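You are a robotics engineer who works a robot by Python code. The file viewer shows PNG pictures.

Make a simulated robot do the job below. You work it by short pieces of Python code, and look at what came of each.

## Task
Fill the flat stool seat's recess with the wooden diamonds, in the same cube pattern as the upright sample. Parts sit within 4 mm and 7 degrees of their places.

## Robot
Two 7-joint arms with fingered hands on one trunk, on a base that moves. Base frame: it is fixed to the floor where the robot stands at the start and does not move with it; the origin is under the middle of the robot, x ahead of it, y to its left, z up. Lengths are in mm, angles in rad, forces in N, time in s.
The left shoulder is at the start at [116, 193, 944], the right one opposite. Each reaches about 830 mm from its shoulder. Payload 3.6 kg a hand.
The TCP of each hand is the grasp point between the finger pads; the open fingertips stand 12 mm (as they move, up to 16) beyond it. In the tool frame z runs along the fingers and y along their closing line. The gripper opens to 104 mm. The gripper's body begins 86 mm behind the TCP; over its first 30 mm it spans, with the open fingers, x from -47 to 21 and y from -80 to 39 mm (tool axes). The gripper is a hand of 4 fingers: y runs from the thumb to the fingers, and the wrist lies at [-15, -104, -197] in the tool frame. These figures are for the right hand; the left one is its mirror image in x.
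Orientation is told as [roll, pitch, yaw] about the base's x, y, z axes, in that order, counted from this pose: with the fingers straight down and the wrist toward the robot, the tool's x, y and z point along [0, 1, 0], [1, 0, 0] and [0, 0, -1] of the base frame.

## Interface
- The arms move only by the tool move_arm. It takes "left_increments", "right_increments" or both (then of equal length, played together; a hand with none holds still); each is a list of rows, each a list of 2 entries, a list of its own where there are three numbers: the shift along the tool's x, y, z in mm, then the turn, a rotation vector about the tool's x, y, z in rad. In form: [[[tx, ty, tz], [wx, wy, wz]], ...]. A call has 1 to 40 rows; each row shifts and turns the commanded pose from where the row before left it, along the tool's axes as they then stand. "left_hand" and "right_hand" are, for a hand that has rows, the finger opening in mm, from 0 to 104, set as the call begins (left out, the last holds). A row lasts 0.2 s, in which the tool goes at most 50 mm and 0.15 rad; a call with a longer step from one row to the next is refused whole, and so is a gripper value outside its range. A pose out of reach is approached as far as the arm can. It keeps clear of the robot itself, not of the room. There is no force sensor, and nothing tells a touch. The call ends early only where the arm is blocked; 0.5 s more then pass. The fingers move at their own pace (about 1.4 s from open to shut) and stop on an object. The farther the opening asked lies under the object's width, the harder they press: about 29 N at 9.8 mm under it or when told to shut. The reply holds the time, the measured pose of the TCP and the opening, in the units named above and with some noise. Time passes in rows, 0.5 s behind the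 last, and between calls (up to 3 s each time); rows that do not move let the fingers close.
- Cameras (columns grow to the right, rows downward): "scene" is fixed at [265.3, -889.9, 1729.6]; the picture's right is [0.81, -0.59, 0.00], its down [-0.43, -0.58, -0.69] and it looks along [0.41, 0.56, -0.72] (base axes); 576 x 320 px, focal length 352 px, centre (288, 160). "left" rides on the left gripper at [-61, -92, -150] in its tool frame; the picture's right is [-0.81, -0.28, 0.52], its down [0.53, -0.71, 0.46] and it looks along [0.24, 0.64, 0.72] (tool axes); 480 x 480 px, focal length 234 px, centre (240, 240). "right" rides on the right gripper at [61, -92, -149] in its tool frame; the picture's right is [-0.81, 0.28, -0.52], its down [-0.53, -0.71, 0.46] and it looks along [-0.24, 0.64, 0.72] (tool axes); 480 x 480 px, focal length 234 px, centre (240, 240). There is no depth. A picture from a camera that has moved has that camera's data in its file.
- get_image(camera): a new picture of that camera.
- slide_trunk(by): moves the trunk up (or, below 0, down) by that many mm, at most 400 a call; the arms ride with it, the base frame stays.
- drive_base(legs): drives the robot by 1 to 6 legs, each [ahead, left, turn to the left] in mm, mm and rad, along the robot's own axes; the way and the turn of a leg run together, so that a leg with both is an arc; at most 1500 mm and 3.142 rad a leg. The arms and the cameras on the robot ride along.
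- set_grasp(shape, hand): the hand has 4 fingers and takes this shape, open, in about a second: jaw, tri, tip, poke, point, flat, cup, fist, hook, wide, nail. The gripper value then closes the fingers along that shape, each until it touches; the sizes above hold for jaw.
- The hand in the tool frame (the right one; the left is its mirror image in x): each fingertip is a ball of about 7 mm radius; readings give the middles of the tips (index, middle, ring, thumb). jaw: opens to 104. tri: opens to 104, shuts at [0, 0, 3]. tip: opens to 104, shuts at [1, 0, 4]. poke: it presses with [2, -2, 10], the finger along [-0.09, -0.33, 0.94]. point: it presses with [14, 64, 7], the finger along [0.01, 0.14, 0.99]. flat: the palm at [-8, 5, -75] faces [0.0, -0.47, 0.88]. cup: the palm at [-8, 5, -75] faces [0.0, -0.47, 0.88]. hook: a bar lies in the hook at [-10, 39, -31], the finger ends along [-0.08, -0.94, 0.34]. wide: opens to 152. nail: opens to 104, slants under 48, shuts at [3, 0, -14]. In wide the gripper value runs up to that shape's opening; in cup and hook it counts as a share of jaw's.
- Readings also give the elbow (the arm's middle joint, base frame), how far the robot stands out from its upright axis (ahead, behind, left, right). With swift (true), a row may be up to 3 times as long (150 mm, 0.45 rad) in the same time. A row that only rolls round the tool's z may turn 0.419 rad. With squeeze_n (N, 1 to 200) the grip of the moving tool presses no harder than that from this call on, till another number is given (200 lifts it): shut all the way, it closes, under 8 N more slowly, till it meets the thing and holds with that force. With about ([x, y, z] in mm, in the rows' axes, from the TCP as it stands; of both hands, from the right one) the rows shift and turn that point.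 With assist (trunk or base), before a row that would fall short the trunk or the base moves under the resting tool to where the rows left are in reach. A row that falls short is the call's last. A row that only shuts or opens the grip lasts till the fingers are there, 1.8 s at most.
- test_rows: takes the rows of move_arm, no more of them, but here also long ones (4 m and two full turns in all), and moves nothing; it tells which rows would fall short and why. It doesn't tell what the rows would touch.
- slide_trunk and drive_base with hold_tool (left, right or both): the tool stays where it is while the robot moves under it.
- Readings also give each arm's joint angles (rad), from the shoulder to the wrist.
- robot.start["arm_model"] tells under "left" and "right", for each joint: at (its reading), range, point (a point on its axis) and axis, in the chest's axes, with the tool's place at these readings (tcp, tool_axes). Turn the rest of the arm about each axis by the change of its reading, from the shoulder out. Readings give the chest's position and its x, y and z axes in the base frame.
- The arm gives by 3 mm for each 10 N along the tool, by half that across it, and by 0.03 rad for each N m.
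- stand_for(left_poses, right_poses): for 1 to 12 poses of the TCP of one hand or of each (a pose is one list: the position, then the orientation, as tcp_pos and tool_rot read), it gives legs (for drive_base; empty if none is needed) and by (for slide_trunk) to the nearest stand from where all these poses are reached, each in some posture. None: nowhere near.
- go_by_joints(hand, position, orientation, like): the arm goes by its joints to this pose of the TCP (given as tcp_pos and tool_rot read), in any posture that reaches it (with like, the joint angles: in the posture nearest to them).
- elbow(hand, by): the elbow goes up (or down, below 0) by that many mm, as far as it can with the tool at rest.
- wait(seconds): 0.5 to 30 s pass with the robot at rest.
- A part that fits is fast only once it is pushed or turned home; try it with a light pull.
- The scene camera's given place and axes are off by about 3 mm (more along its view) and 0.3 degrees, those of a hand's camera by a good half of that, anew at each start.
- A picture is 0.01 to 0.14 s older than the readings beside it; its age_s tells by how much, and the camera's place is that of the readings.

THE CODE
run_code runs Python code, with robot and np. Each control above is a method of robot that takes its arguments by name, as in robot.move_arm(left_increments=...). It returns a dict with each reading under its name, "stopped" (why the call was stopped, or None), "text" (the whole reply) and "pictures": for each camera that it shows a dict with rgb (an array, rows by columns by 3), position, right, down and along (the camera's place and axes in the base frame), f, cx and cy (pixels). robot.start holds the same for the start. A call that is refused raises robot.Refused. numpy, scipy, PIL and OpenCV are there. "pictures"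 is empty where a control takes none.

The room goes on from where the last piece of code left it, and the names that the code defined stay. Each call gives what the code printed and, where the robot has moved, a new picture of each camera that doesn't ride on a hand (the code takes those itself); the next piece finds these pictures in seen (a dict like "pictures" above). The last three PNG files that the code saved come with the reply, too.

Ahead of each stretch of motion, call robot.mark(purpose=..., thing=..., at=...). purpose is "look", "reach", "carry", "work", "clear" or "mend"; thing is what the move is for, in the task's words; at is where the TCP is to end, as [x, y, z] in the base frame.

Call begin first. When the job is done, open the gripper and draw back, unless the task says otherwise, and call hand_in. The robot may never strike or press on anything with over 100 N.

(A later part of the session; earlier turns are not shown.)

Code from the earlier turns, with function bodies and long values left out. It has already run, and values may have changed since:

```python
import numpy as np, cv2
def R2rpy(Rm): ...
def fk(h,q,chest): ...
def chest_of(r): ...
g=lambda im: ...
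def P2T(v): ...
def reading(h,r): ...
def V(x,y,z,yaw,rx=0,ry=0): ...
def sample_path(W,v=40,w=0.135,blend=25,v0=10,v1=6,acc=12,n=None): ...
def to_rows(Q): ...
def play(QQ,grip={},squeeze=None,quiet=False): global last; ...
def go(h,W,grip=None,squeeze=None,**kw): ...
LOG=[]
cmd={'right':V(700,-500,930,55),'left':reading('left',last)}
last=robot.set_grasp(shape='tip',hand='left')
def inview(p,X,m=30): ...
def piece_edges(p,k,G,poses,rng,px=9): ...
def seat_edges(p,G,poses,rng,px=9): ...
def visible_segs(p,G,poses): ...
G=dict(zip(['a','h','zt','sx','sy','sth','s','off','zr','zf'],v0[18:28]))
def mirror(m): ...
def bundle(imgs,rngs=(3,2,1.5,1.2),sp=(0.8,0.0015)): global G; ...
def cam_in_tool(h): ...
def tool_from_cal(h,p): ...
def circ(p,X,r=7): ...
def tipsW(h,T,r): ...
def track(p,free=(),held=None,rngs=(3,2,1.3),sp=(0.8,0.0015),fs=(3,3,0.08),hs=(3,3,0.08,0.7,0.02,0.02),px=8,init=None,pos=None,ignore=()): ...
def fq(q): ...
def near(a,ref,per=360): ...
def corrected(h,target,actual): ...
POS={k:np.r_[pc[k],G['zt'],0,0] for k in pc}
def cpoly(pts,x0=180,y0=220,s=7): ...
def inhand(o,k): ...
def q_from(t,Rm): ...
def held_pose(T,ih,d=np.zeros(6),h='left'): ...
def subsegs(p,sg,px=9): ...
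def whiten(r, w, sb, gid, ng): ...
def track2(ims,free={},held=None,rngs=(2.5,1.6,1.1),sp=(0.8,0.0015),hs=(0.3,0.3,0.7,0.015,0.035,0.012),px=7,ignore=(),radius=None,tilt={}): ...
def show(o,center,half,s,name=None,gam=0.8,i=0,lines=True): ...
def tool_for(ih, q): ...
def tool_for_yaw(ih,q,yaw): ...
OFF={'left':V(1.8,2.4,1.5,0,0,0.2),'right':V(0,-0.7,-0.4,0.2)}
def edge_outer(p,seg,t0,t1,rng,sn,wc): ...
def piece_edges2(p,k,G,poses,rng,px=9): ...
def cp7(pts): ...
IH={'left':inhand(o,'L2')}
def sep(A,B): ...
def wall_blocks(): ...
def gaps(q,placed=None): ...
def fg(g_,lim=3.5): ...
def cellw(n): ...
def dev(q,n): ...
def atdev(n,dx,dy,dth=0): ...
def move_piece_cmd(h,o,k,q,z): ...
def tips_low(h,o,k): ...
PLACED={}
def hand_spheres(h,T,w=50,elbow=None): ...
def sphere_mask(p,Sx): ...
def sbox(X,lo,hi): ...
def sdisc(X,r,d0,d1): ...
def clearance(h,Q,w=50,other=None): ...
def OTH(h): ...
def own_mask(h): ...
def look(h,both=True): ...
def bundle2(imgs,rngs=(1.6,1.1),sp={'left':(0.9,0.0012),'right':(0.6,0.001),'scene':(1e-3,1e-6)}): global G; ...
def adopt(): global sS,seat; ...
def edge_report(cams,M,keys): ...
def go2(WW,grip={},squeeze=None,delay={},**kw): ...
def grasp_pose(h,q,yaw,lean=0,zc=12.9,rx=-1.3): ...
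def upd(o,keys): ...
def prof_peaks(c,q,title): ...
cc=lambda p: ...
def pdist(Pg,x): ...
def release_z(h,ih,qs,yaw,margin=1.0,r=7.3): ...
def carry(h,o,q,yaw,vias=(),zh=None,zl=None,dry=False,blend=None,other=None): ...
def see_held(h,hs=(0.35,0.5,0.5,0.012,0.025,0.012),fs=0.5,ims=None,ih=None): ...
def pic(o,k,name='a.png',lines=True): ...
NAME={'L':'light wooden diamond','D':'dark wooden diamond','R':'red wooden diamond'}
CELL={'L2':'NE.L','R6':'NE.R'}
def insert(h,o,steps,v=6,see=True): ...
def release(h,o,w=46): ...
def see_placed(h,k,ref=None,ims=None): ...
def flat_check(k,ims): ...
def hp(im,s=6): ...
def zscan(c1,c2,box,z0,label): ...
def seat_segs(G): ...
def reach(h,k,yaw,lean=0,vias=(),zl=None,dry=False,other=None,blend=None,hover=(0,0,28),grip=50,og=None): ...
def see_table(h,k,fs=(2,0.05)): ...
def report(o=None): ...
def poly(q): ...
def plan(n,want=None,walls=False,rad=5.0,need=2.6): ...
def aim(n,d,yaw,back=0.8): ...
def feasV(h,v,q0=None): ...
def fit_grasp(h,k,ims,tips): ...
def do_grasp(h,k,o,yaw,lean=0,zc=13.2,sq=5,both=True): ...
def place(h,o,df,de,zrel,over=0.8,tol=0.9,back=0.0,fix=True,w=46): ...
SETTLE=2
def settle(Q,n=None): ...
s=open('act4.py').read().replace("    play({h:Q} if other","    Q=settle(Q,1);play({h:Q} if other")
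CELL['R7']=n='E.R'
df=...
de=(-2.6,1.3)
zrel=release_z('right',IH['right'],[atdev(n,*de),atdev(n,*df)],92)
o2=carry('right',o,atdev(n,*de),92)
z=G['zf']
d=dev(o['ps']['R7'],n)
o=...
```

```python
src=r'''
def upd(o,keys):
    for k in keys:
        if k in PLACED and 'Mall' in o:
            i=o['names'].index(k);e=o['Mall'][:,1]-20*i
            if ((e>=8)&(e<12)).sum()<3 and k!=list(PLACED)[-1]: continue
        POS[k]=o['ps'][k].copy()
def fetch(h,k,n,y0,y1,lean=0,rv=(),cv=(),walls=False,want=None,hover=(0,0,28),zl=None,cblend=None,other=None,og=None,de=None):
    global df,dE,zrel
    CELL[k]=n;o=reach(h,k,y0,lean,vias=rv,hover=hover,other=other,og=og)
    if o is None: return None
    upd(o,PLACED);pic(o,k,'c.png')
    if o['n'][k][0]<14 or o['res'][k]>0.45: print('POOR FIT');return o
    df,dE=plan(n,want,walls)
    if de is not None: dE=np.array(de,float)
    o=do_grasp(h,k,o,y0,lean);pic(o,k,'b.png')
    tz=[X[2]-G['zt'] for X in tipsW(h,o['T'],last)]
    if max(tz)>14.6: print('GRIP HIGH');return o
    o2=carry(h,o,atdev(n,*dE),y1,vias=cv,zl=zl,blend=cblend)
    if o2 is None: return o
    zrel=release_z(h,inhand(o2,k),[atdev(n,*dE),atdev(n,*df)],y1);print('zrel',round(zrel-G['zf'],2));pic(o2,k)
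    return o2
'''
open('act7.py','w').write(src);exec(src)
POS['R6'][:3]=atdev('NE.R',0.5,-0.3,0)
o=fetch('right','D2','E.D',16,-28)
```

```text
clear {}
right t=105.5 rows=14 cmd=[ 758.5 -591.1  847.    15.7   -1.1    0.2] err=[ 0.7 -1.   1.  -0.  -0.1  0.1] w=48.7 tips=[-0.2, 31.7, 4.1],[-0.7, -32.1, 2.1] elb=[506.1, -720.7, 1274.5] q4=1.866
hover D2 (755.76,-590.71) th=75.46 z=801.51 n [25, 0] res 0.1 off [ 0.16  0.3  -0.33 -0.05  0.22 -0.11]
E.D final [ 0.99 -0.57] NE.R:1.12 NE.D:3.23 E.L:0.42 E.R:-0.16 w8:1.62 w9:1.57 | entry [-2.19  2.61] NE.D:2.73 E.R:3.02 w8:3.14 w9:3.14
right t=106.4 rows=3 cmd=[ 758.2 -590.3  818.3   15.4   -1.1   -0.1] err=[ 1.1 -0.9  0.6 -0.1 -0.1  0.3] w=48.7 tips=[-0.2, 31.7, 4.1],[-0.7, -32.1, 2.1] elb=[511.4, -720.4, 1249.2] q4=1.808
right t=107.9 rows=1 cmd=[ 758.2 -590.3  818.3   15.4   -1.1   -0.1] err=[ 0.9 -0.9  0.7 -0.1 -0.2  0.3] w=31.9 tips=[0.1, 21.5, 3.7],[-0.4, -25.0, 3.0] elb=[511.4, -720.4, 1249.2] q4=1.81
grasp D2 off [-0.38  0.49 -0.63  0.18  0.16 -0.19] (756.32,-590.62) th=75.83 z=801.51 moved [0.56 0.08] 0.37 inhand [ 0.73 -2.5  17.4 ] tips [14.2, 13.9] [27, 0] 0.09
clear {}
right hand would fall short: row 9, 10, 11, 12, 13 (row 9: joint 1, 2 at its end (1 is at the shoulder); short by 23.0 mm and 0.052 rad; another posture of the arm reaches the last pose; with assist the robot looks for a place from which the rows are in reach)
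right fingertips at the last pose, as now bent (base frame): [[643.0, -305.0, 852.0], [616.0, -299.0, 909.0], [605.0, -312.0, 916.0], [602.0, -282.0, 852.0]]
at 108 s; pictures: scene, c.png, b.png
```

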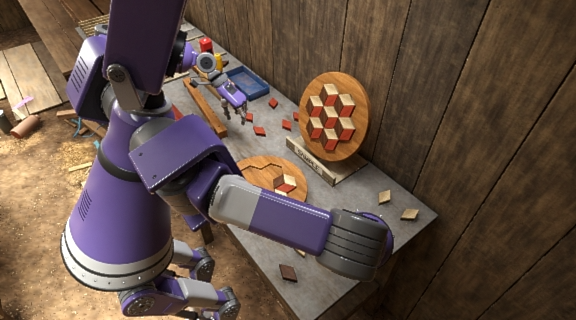

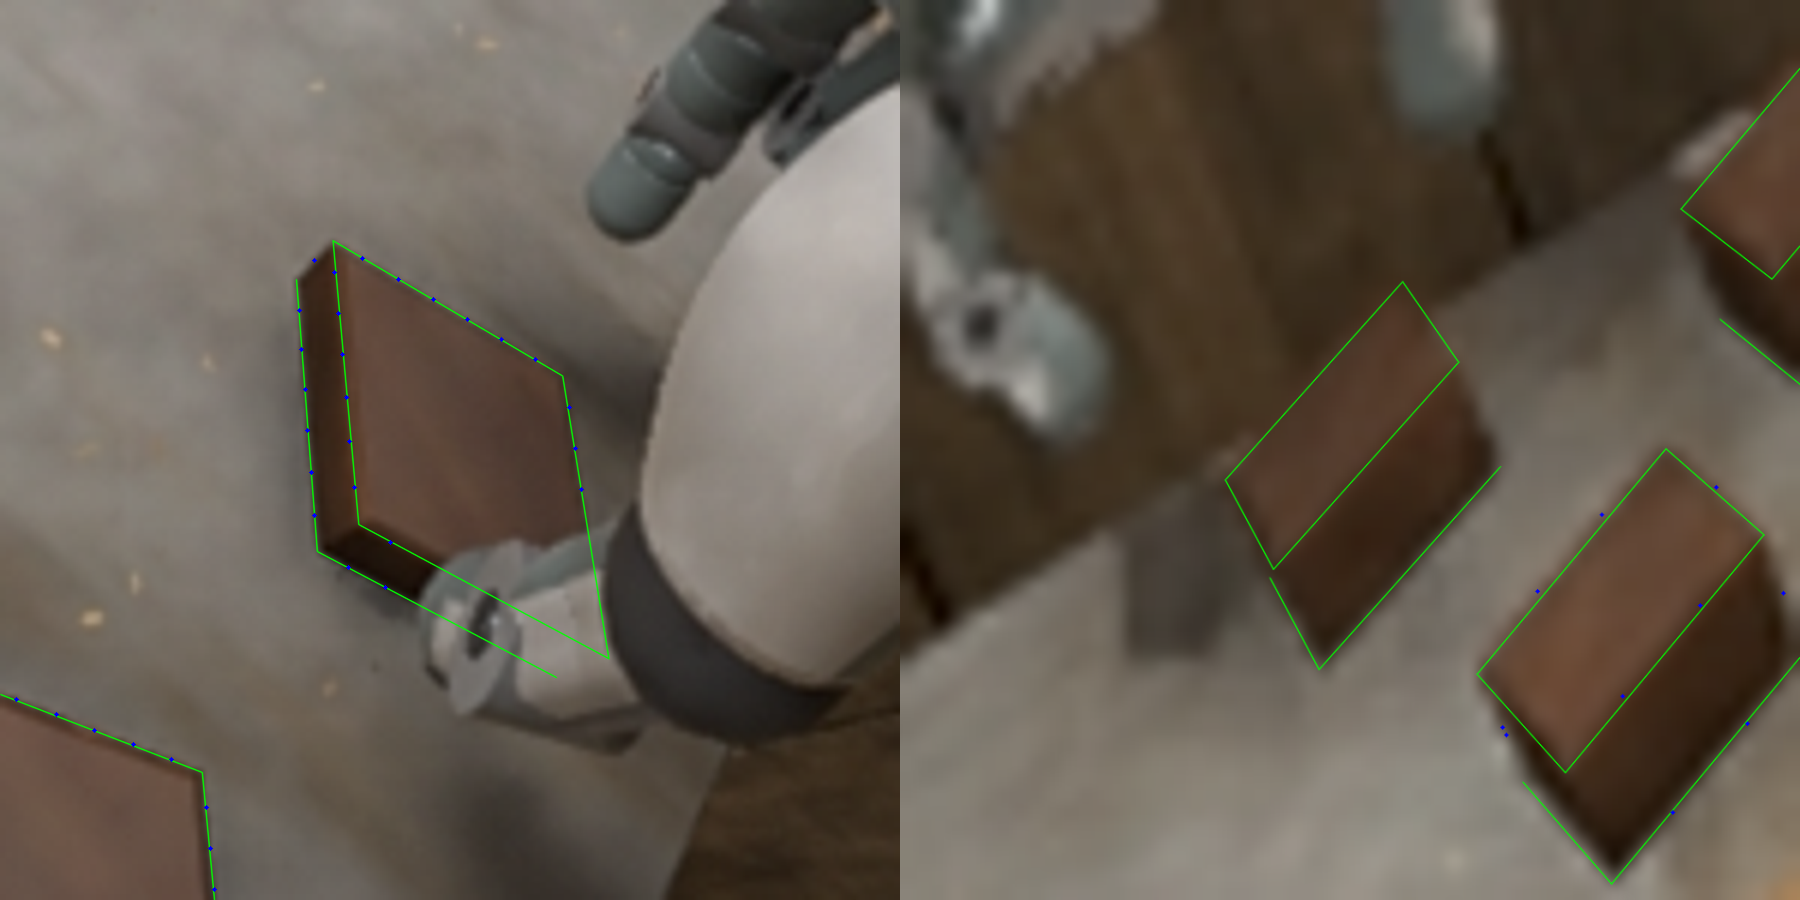

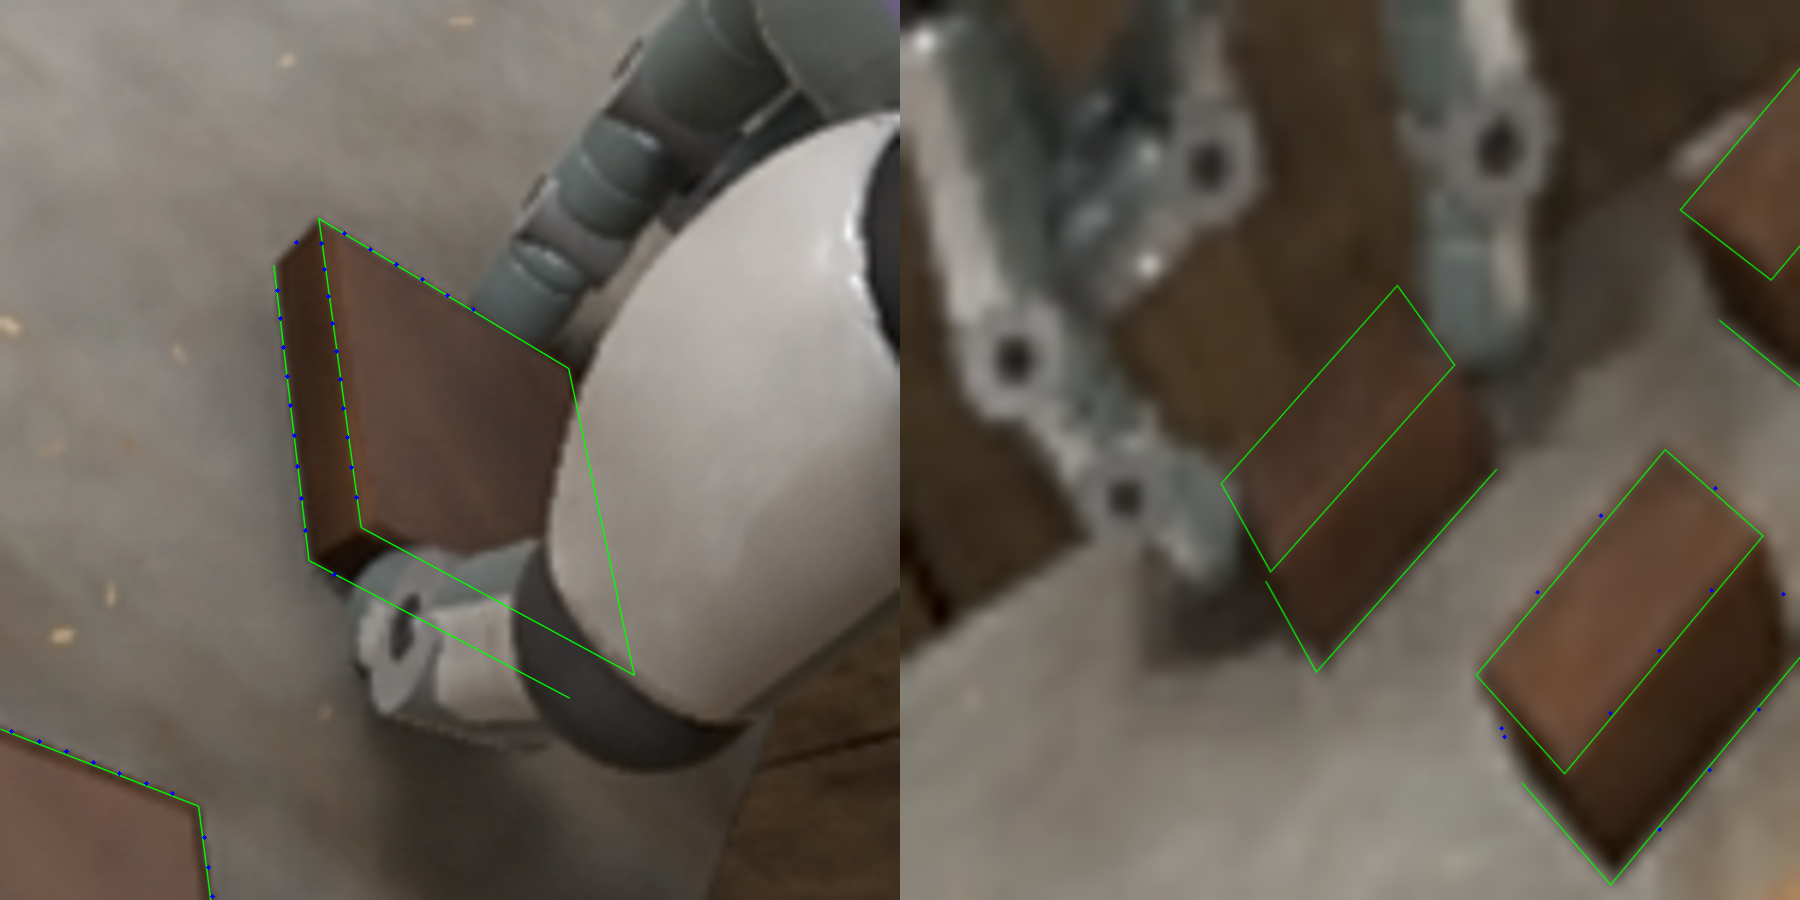

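```python
print(last['right_joint angles'])
robot.mark(purpose='carry',thing=NAME['D'],at=[float(x) for x in cellw('E.D')[:2]]+[840.])
go('right',[cmd['right']+V(-12,12,40,0)] if False else [cmd['right']+V(0,0,38,0)],v0=5)
last=robot.elbow(hand='right',by=-220);print(last['right_joint angles'],last['right_elbow'],last['right_width'],(reading('right',last)-cmd['right']).round(1),last['time_s'])
n='E.D';o_=dict(o);o_['tool']=o['tool']+V(0,0,38,0)
o2=carry('right',o_,atdev(n,*dE),-28,zl=858,blend=[2,18])
if o2:
    o=o2;zrel=release_z('right',inhand(o,'D2'),[atdev(n,*dE),atdev(n,*df)],-28);print('zrel',round(zrel-G['zf'],2));pic(o,'D2')
```

```text
[-0.932, 2.032, 0.396, 1.81, -0.077, -0.257, 1.859]
right t=109.0 rows=3 cmd=[ 758.2 -590.3  856.3   15.4   -1.1   -0.1] err=[ 0.7 -0.8  1.  -0.1 -0.2  0.3] w=30.8 tips=[0.0, 21.4, 4.4],[-0.4, -25.0, 3.0] elb=[504.7, -718.9, 1284.6] q4=1.895
[-1.007, 1.82, 0.717, 1.899, 0.719, -0.36, 0.908] [460.0, -740.4, 1228.4] 30.8 [ 0.6 -0.3  0.7 -0.1 -0.1  0.2] 110.4
clear {}
right hand would fall short: row 8, 9, 10, 11, 12 (row 8: joint 1, 2 at its end (1 is at the shoulder); short by 25.0 mm and 0.052 rad; another posture of the arm reaches the last pose; with assist the robot looks for a place from which the rows are in reach)
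right fingertips at the last pose, as now bent (base frame): [[642.0, -304.0, 853.0], [617.0, -300.0, 913.0], [606.0, -314.0, 921.0], [602.0, -282.0, 853.0]]
at 110 s; pictures: scene
```

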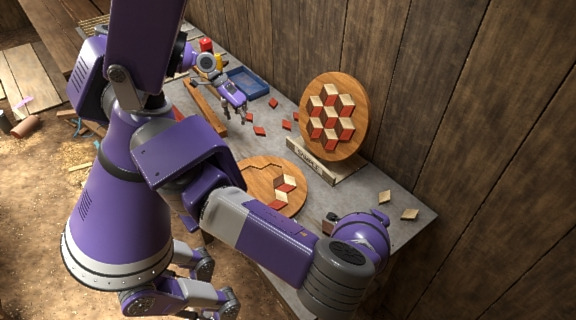

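```python
for l in LOG[-16:]: print(l[6],l[1].round(0),l[5])
cs=chest_of(last);q0=np.array(last['right_joint angles'])
def simj(h,q0,qT):
    out=[]
    for t in np.linspace(0,1,21):
        p,Rm,pts,_=fk(h,q0+(qT-q0)*t,cs);out.append(np.r_[p,np.degrees(np.arccos(-Rm[2,2])),pts[3]])
    return np.array(out)
for v in [V(640,-320,880,-25),V(660,-380,885,-15),V(700,-450,890,0),V(720,-500,900,0),V(680,-340,900,-25)]:
    ok,qT,e=feasV('right',v);s=simj('right',q0,qT);print(v[:4],ok,qT.round(2),e.round(0),'minz',s[:,2].min().round(0),'maxtilt',s[:,3].max().round(0));print('   ',s[::4,:3].round(0).tolist())
```

```text
82.2 [ 904. -421.  817.   51.   -1.   10.] [1.203, 0.424, -0.648, 0.85, 1.353, -1.131, -0.867]
83.7 [ 904. -421.  817.   51.   -1.   10.] [1.203, 0.424, -0.649, 0.852, 1.351, -1.131, -0.866]
87.2 [ 654. -314.  855.  -29.   -1.   10.] [0.368, 0.309, -0.827, 2.32, -0.429, -1.766, 1.288]
88.6 [ 660. -315.  837.  -29.   -1.   10.] [0.358, 0.319, -0.813, 2.26, -0.419, -1.696, 1.309]
89.0 [ 662. -317.  837.  -29.   -1.   10.] [0.358, 0.323, -0.808, 2.262, -0.412, -1.693, 1.307]
90.5 [ 662. -317.  837.  -29.   -1.   10.] [0.358, 0.323, -0.806, 2.26, -0.408, -1.691, 1.306]
93.5 [ 604. -604.  847.   38.   -1.    0.] [0.459, 1.772, -1.028, 2.1, -0.431, 0.049, 1.566]
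94.5 [ 603. -603.  818.   38.   -1.    0.] [0.424, 1.682, -1.023, 2.03, -0.45, 0.038, 1.534]
96.0 [ 603. -603.  818.   38.   -1.    0.] [0.424, 1.684, -1.023, 2.03, -0.45, 0.038, 1.534]
98.9 [ 624. -331.  856.   92.   -1.    0.] [-0.915, 2.548, 0.464, 2.145, -0.374, 0.002, 1.553]
100.9 [ 627. -332.  837.   91.   -1.    0.] [-0.983, 2.541, 0.485, 2.1, -0.379, -0.007, 1.534]
102.4 [ 627. -332.  837.   91.   -1.    0.] [-0.983, 2.541, 0.485, 2.1, -0.379, -0.007, 1.534]
105.5 [ 759. -591.  847.   16.   -1.    0.] [-0.749, 2.046, 0.251, 1.866, -0.021, -0.234, 1.841]
106.4 [ 758. -590.  818.   15.   -1.   -0.] [-0.932, 2.033, 0.396, 1.808, -0.077, -0.257, 1.859]
107.9 [ 758. -590.  818.   15.   -1.   -0.] [-0.932, 2.032, 0.396, 1.81, -0.077, -0.257, 1.859]
109.0 [ 758. -590.  856.   15.   -1.   -0.] [-0.691, 2.053, 0.211, 1.895, 0.026, -0.244, 1.812]
code64:7: RuntimeWarning: invalid value encountered in arccos
  p,Rm,pts,_=fk(h,q0+(qT-q0)*t,cs);out.append(np.r_[p,np.degrees(np.arccos(-Rm[2,2])),pts[3]])
[ 640. -320.  880.  -25.] True [ 0.15 -0.11 -0.59  2.36 -0.74 -1.72  0.65] [ 313. -393.  929.] minz 738.0 maxtilt nan
    [[758.0, -591.0, 856.0], [655.0, -716.0, 825.0], [566.0, -711.0, 773.0], [546.0, -607.0, 738.0], [588.0, -458.0, 768.0], [640.0, -320.0, 880.0]]
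[ 660. -380.  885.  -15.] True [ 0.26  0.21 -0.45  2.45 -0.3  -1.75  0.64] [ 349. -497.  926.] minz 788.0 maxtilt nan
    [[758.0, -591.0, 856.0], [682.0, -694.0, 844.0], [616.0, -699.0, 813.0], [598.0, -624.0, 789.0], [624.0, -505.0, 807.0], [660.0, -380.0, 885.0]]
[ 700. -450.  890.    0.] True [ 0.6   0.99 -0.66  2.38  0.37 -1.38  1.02] [ 424. -696. 1059.] minz 851.0 maxtilt nan
    [[758.0, -591.0, 856.0], [721.0, -650.0, 866.0], [688.0, -657.0, 860.0], [676.0, -615.0, 851.0], [684.0, -539.0, 858.0], [700.0, -450.0, 890.0]]
[ 720. -500.  900.    0.] True [ 0.59  1.15 -0.57  2.3   0.52 -1.22  0.97] [ 413. -722. 1099.] minz 856.0 maxtilt nan
    [[758.0, -591.0, 856.0], [735.0, -643.0, 874.0], [711.0, -656.0, 877.0], [701.0, -630.0, 875.0], [706.0, -573.0, 879.0], [720.0, -500.0, 900.0]]
[ 680. -340.  900.  -25.] True [ 0.31 -0.1  -0.49  2.33 -0.63 -1.81  0.58] [ 365. -399.  924.] minz 760.0 maxtilt nan
    [[758.0, -591.0, 856.0], [673.0, -721.0, 839.0], [597.0, -726.0, 795.0], [586.0, -630.0, 760.0], [632.0, -484.0, 789.0], [680.0, -340.0, 900.0]]
at 110 s; pictures: none, as the robot has not moved
```

```python
robot.mark(purpose='mend',thing='dark wooden diamond (arm posture)',at=[715,-490,905])
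go('right',[V(752,-578,898,12,-1.1,-0.1)])
v=V(715,-490,905,0,-1.1,0);ok,qT,e=feasV('right',v);q0=np.array(last['right_joint angles']);s=simj('right',q0,qT);print(ok,qT.round(2),s[:,2].min(),np.nanmax(s[:,3]))
assert ok and s[:,2].min()>880
last=robot.go_by_joints(hand='right',position=[715,-490,905],orientation=[float(x) for x in R2rpy(P2T(v)[1])],like=[float(x) for x in qT])
cmd['right']=v.copy();print(last['stopped'],last['right_joint angles'],last['right_elbow'],last['right_width'],(reading('right',last)-v).round(1),last['time_s'])
o_=dict(o);o_['tool']=v-OFF['right']
hv=tool_for_yaw(IH['right'],[*atdev(n,*dE),G['zf']+G['h']+5],-28)+OFF['right']
Q=settle(sample_path([cmd['right'],hv+V(0,0,10,0),hv],blend=18),1)
t=robot.test_rows(right_increments=to_rows(Q))['text'];print(t,clearance('right',Q,36,[cmd['left']]))
if t.startswith('every'):
    robot.mark(purpose='carry',thing=NAME['D'],at=[float(x) for x in cellw('E.D')[:2]]+[840.])
    play({'right':Q});POS.pop('D2');o=see_held('right',hs=(0.5,0.6,0.7,0.02,0.04,0.02))
    zrel=release_z('right',inhand(o,'D2'),[atdev(n,*dE),atdev(n,*df)],-28);print('zrel',round(zrel-G['zf'],2));pic(o,'D2')
```

```text
right t=111.4 rows=3 cmd=[ 752.  -578.   898.    12.    -1.1   -0.1] err=[-0.4 -0.1  0.3  0.3 -0.3  0.1] w=30.8 tips=[0.0, 21.4, 4.4],[-0.4, -25.0, 3.0] elb=[441.2, -745.9, 1242.1] q4=2.037
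True [ 0.58  1.13 -0.57  2.35  0.48 -1.25  1.  ] 887.6433220483719 4.528997069145348
None [0.559, 1.122, -0.552, 2.34, 0.483, -1.25, 0.979] [409.1, -718.4, 1094.3] 30.0 [-0.5  0.4 -0.4  0.1  0.1  0.1] 114.8
every row is in reach
right fingertips at the last pose, as now bent (base frame): [[643.0, -306.0, 853.0], [617.0, -301.0, 914.0], [606.0, -315.0, 922.0], [602.0, -283.0, 853.0]] {}
right t=117.1 rows=10 cmd=[ 624.2 -295.4  856.8  -28.9   -1.     0.2] err=[-1.1  0.5  0.6  0.1  0.1 -0.1] w=30.0 tips=[0.0, 21.4, 4.4],[-0.4, -25.0, 3.0] elb=[391.6, -478.9, 926.2] q4=2.267
held D2 dev [-2.46 -0.2  -0.38] z-zf 22.07 tilt [-1.4  0.5] d [-0.22 -0.25  0.16 -0.43 -1.56  0.49] n [37, 17] res 0.25 off [ 0.02  1.62 -0.47 -0.15  0.02  0.1 ]
   gaps NE.D:2.78 E.L:3.41 E.R:0.59 w8:0.52 w9:0.52 | nb {'NE.R': [0.5, -0.3, 0.0], 'NE.D': [-0.6, 0.9, -0.9], 'E.L': [0.7, -0.1, 0.0], 'E.R': [0.4, -0.0, -0.6]}
zrel 11.37
at 117 s; pictures: scene, a.png
```

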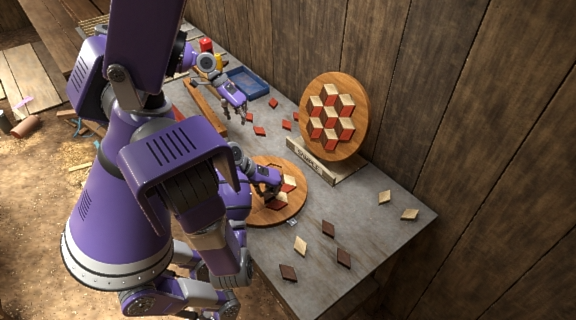

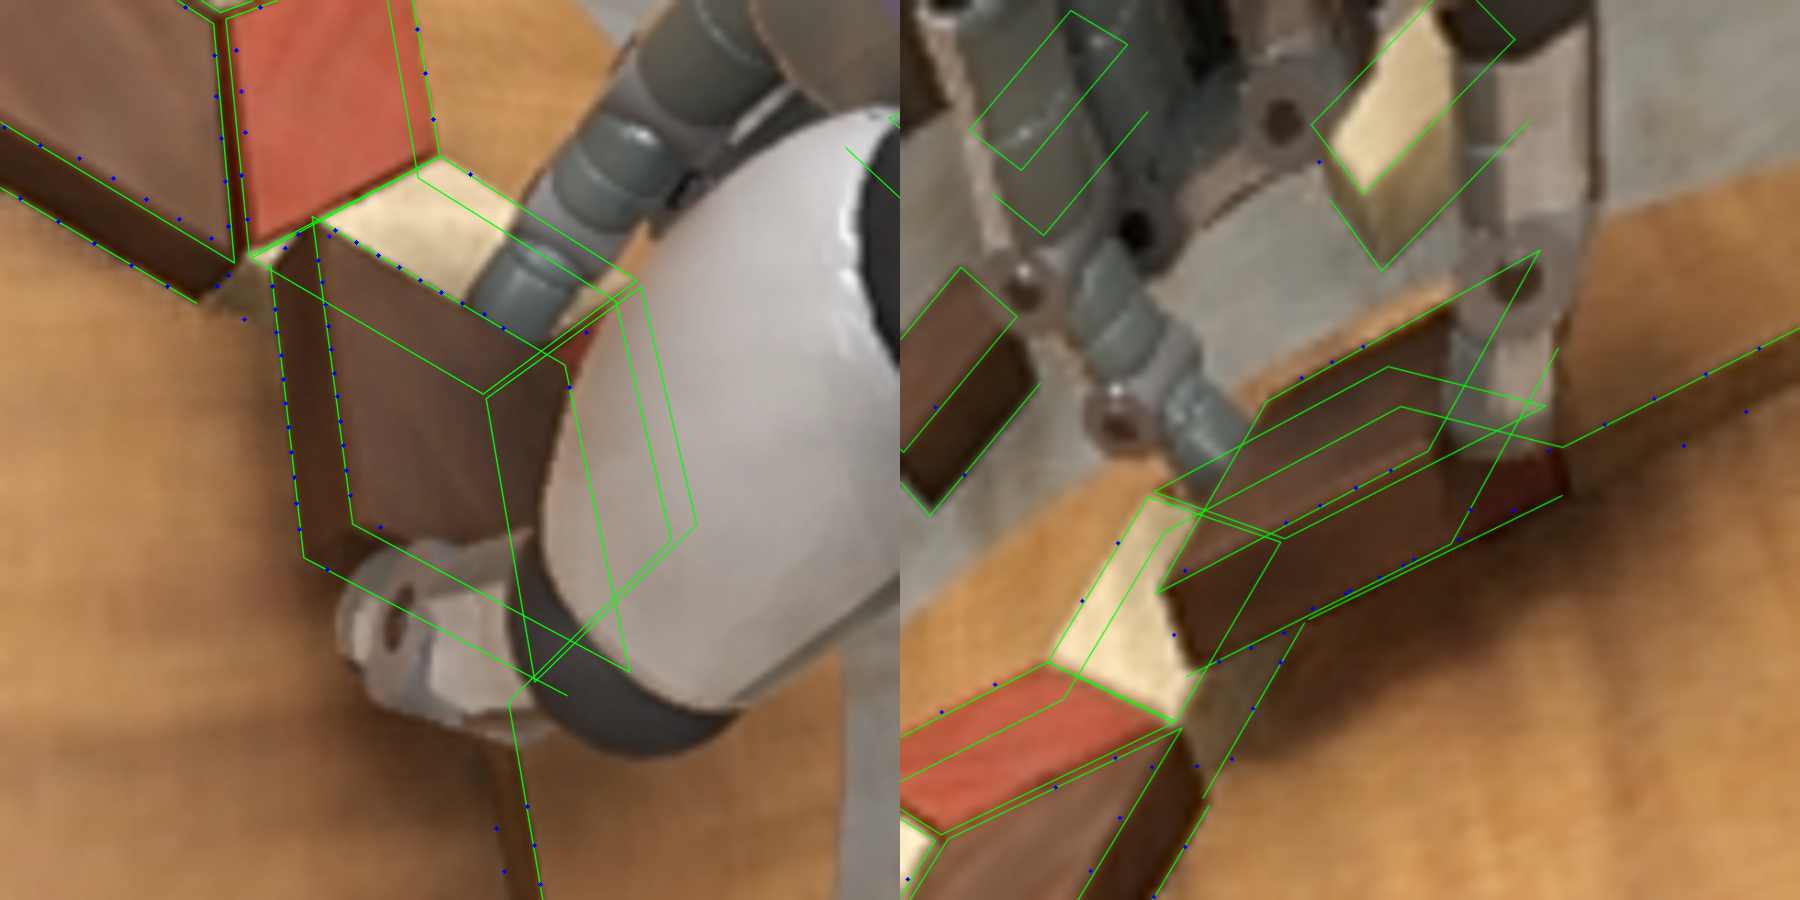

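```python
o=place('right',o,(0.9,-0.6),(-2.0,1.8),zrel+0.2,over=0.7,back=1.0,tol=1.0);pic(o,'D2')
```

```text
right t=118.5 rows=7 cmd=[ 627.3 -295.6  846.3  -28.5   -1.     0.2] err=[-0.3 -0.9 -0.8 -0.3  0.2 -0.1] w=30.0 tips=[0.0, 21.4, 4.4],[-0.4, -25.0, 3.0] elb=[387.1, -483.6, 927.2] q4=2.236
held D2 dev [ 0.79  0.02 -0.25] z-zf 11.08 tilt [-1.5  0.4] d [-0.12 -0.33 -0.01 -0.66 -1.6   0.44] n [37, 15] res 0.3 off [-0.16  1.16  0.19  0.15 -0.05  0.09]
   gaps NE.R:1.19 NE.D:2.59 E.L:0.78 E.R:0.86 w8:1.00 w9:1.70 | nb {'NE.R': [0.5, -0.3, 0.0], 'NE.D': [-0.5, 0.9, -1.2], 'E.L': [0.7, -0.1, 0.0], 'E.R': [0.4, -0.1, -0.6]}
right t=120.0 rows=1 cmd=[ 627.3 -295.6  846.3  -28.5   -1.     0.2] err=[-0.4 -0.9 -0.7 -0.3  0.2 -0.1] w=45.4 tips=[-0.5, 29.6, 3.5],[0.6, -30.3, 2.7] elb=[387.1, -483.6, 927.2] q4=2.236
placed D2 E.D dev [-0.74  1.38  3.05] shift [-1.53  1.35  3.29] n [33, 21] res 0.21 sd [0.19 0.16 0.  ]
   gaps NE.D:2.48 E.L:2.40 E.R:0.49 w8:0.84 w9:1.10 | nb {'NE.R': [0.5, -0.3, 0.0], 'NE.D': [-0.4, 1.0, -1.2], 'E.L': [0.7, -0.1, 0.0], 'E.R': [0.4, -0.1, -0.6]}
at 120 s; pictures: scene, a.png
```

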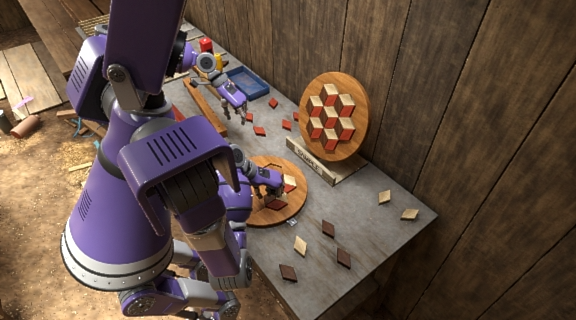

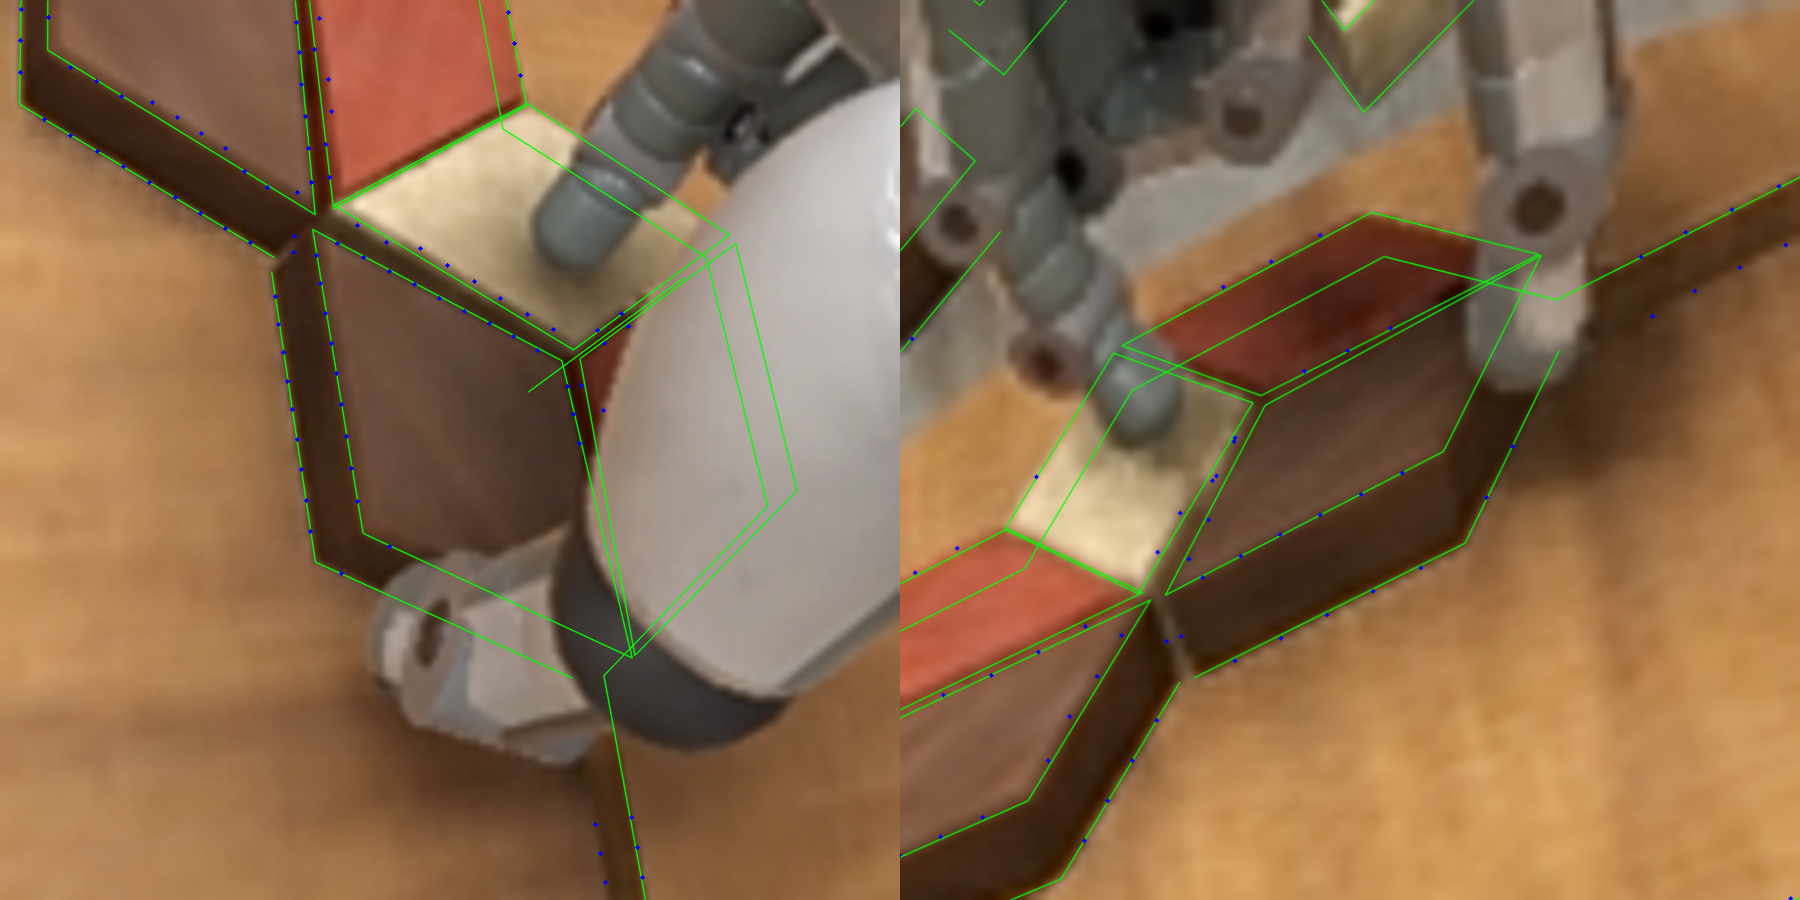

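```python
reach('right','L4',-45,18,vias=[V(760,-450,872,-35,-1,8)],dry=True)
gp=grasp_pose('right',POS['L4'],-45,18,13.2)
hv=V(712,-201,857,32,-1.3,18)
W=[gp+V(0,0,40,0),V(800,-490,872,-20,-1.3,18),V(715,-350,872,15,-1.3,18),hv+V(0,0,9,0),hv]
Q=sample_path([gp]+W,blend=[25,60,60,18]);print(clearance('right',Q,36,[cmd['left']]))
Q0=sample_path([cmd['right'],cmd['right']+V(0,0,18,0),V(760,-450,872,-35,-1,8),gp+V(0,0,42,0),gp],blend=[14,60,25])
print(len(Q0)+len(Q),robot.test_rows(right_increments=to_rows(np.r_[Q0,Q[1:]]))['text'])
```

```text
clear {'disc': 33, 'wall': 35}
every row is in reach
right fingertips at the last pose, as now bent (base frame): [[960.0, -526.0, 815.0], [918.0, -519.0, 860.0], [903.0, -529.0, 864.0], [917.0, -483.0, 815.0]]
{'disc': 33, 'board': 43, 'wall': 38}
32 every row is in reach
right fingertips at the last pose, as now bent (base frame): [[737.0, -184.0, 854.0], [720.0, -223.0, 899.0], [727.0, -240.0, 902.0], [685.0, -217.0, 854.0]]
at 120 s; pictures: scene
```

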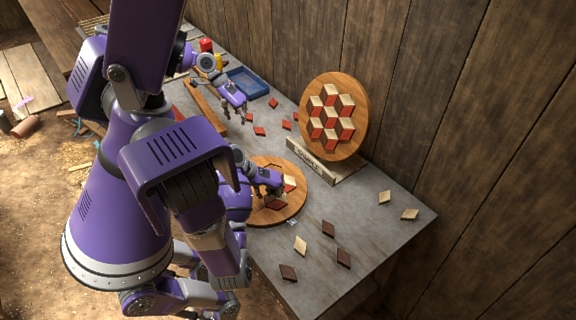

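```python
o=fetch('right','L4','NW.L',-45,32,lean=18,rv=[V(760,-450,872,-35,-1,8)],cv=[V(800,-490,872,-20,-1.3,18),V(715,-350,872,15,-1.3,18)],walls=True,zl=858,cblend=[22,60,60,18])
```

```text
clear {'disc': 33, 'wall': 35}
right t=123.0 rows=14 cmd=[ 938.3 -505.7  846.6  -45.1   -1.1   18.2] err=[ 1.  -0.7  0.6  0.1  0.2  0.1] w=49.0 tips=[-0.2, 32.4, 4.2],[-1.1, -33.0, 3.0] elb=[527.3, -515.6, 975.3] q4=1.405
hover L4 (937.57,-500.22) th=13.39 z=801.51 n [20, 0] res 0.18 off [-0.08  0.34 -1.44  0.07 -0.02 -0.01]
NW.L final [ 0.24 -0.27] NE.L:1.53 NE.D:1.17 w14:0.67 w15:0.18 w16:0.46 w17:1.27 | entry [-0.72 -0.01] NE.L:2.50 NE.D:0.98 w14:1.15 w15:1.15 w16:1.16 w17:1.01
right t=123.9 rows=3 cmd=[ 937.8 -502.7  816.9  -46.5   -1.3   18. ] err=[-0.3 -1.7 -1.6  0.   0.  -0.1] w=49.0 tips=[-0.2, 32.4, 4.2],[-1.1, -33.0, 3.0] elb=[518.8, -507.0, 974.7] q4=1.326
right t=125.4 rows=1 cmd=[ 937.8 -502.7  816.9  -46.5   -1.3   18. ] err=[-0.2 -1.6 -1.3  0.1 -0.  -0.1] w=31.2 tips=[0.4, 23.2, 4.1],[0.2, -22.8, 2.9] elb=[518.8, -507.0, 974.7] q4=1.326
grasp L4 off [-0.09  0.13  0.53 -0.09  0.08 -0.05] (938.54,-501.05) th=13.31 z=801.51 moved [ 0.97 -0.83] -0.07 inhand [-2.99 -1.16 14.61] tips [11.6, 11.6] [24, 0] 0.2
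clear {'disc': 29, 'board': 43, 'wall': 39}
right t=129.2 rows=17 cmd=[ 717.3 -202.6  854.5   31.9   -1.3   18. ] err=[-0.8  0.1  0.2  0.1 -0.  -0. ] w=31.2 tips=[0.4, 23.2, 4.1],[0.2, -22.8, 2.9] elb=[462.9, -511.4, 946.5] q4=1.953
held L4 dev [-0.99  0.23  0.12] z-zf 22.85 tilt [0.1 0.2] d [-0.14 -0.   -0.51  0.12  0.22 -0.04] n [30, 16] res 0.16 off [ 0.3  -0.35 -0.33 -0.13  0.07  0.02]
   gaps NE.L:2.79 NE.D:0.82 w14:1.44 w15:1.44 w16:1.25 w17:0.77 | nb {'NE.L': [0.8, -0.3, -0.2], 'NE.D': [-0.3, 1.4, -1.1]}
zrel 4.55
at 129 s; pictures: scene, c.png, b.png, a.png
```

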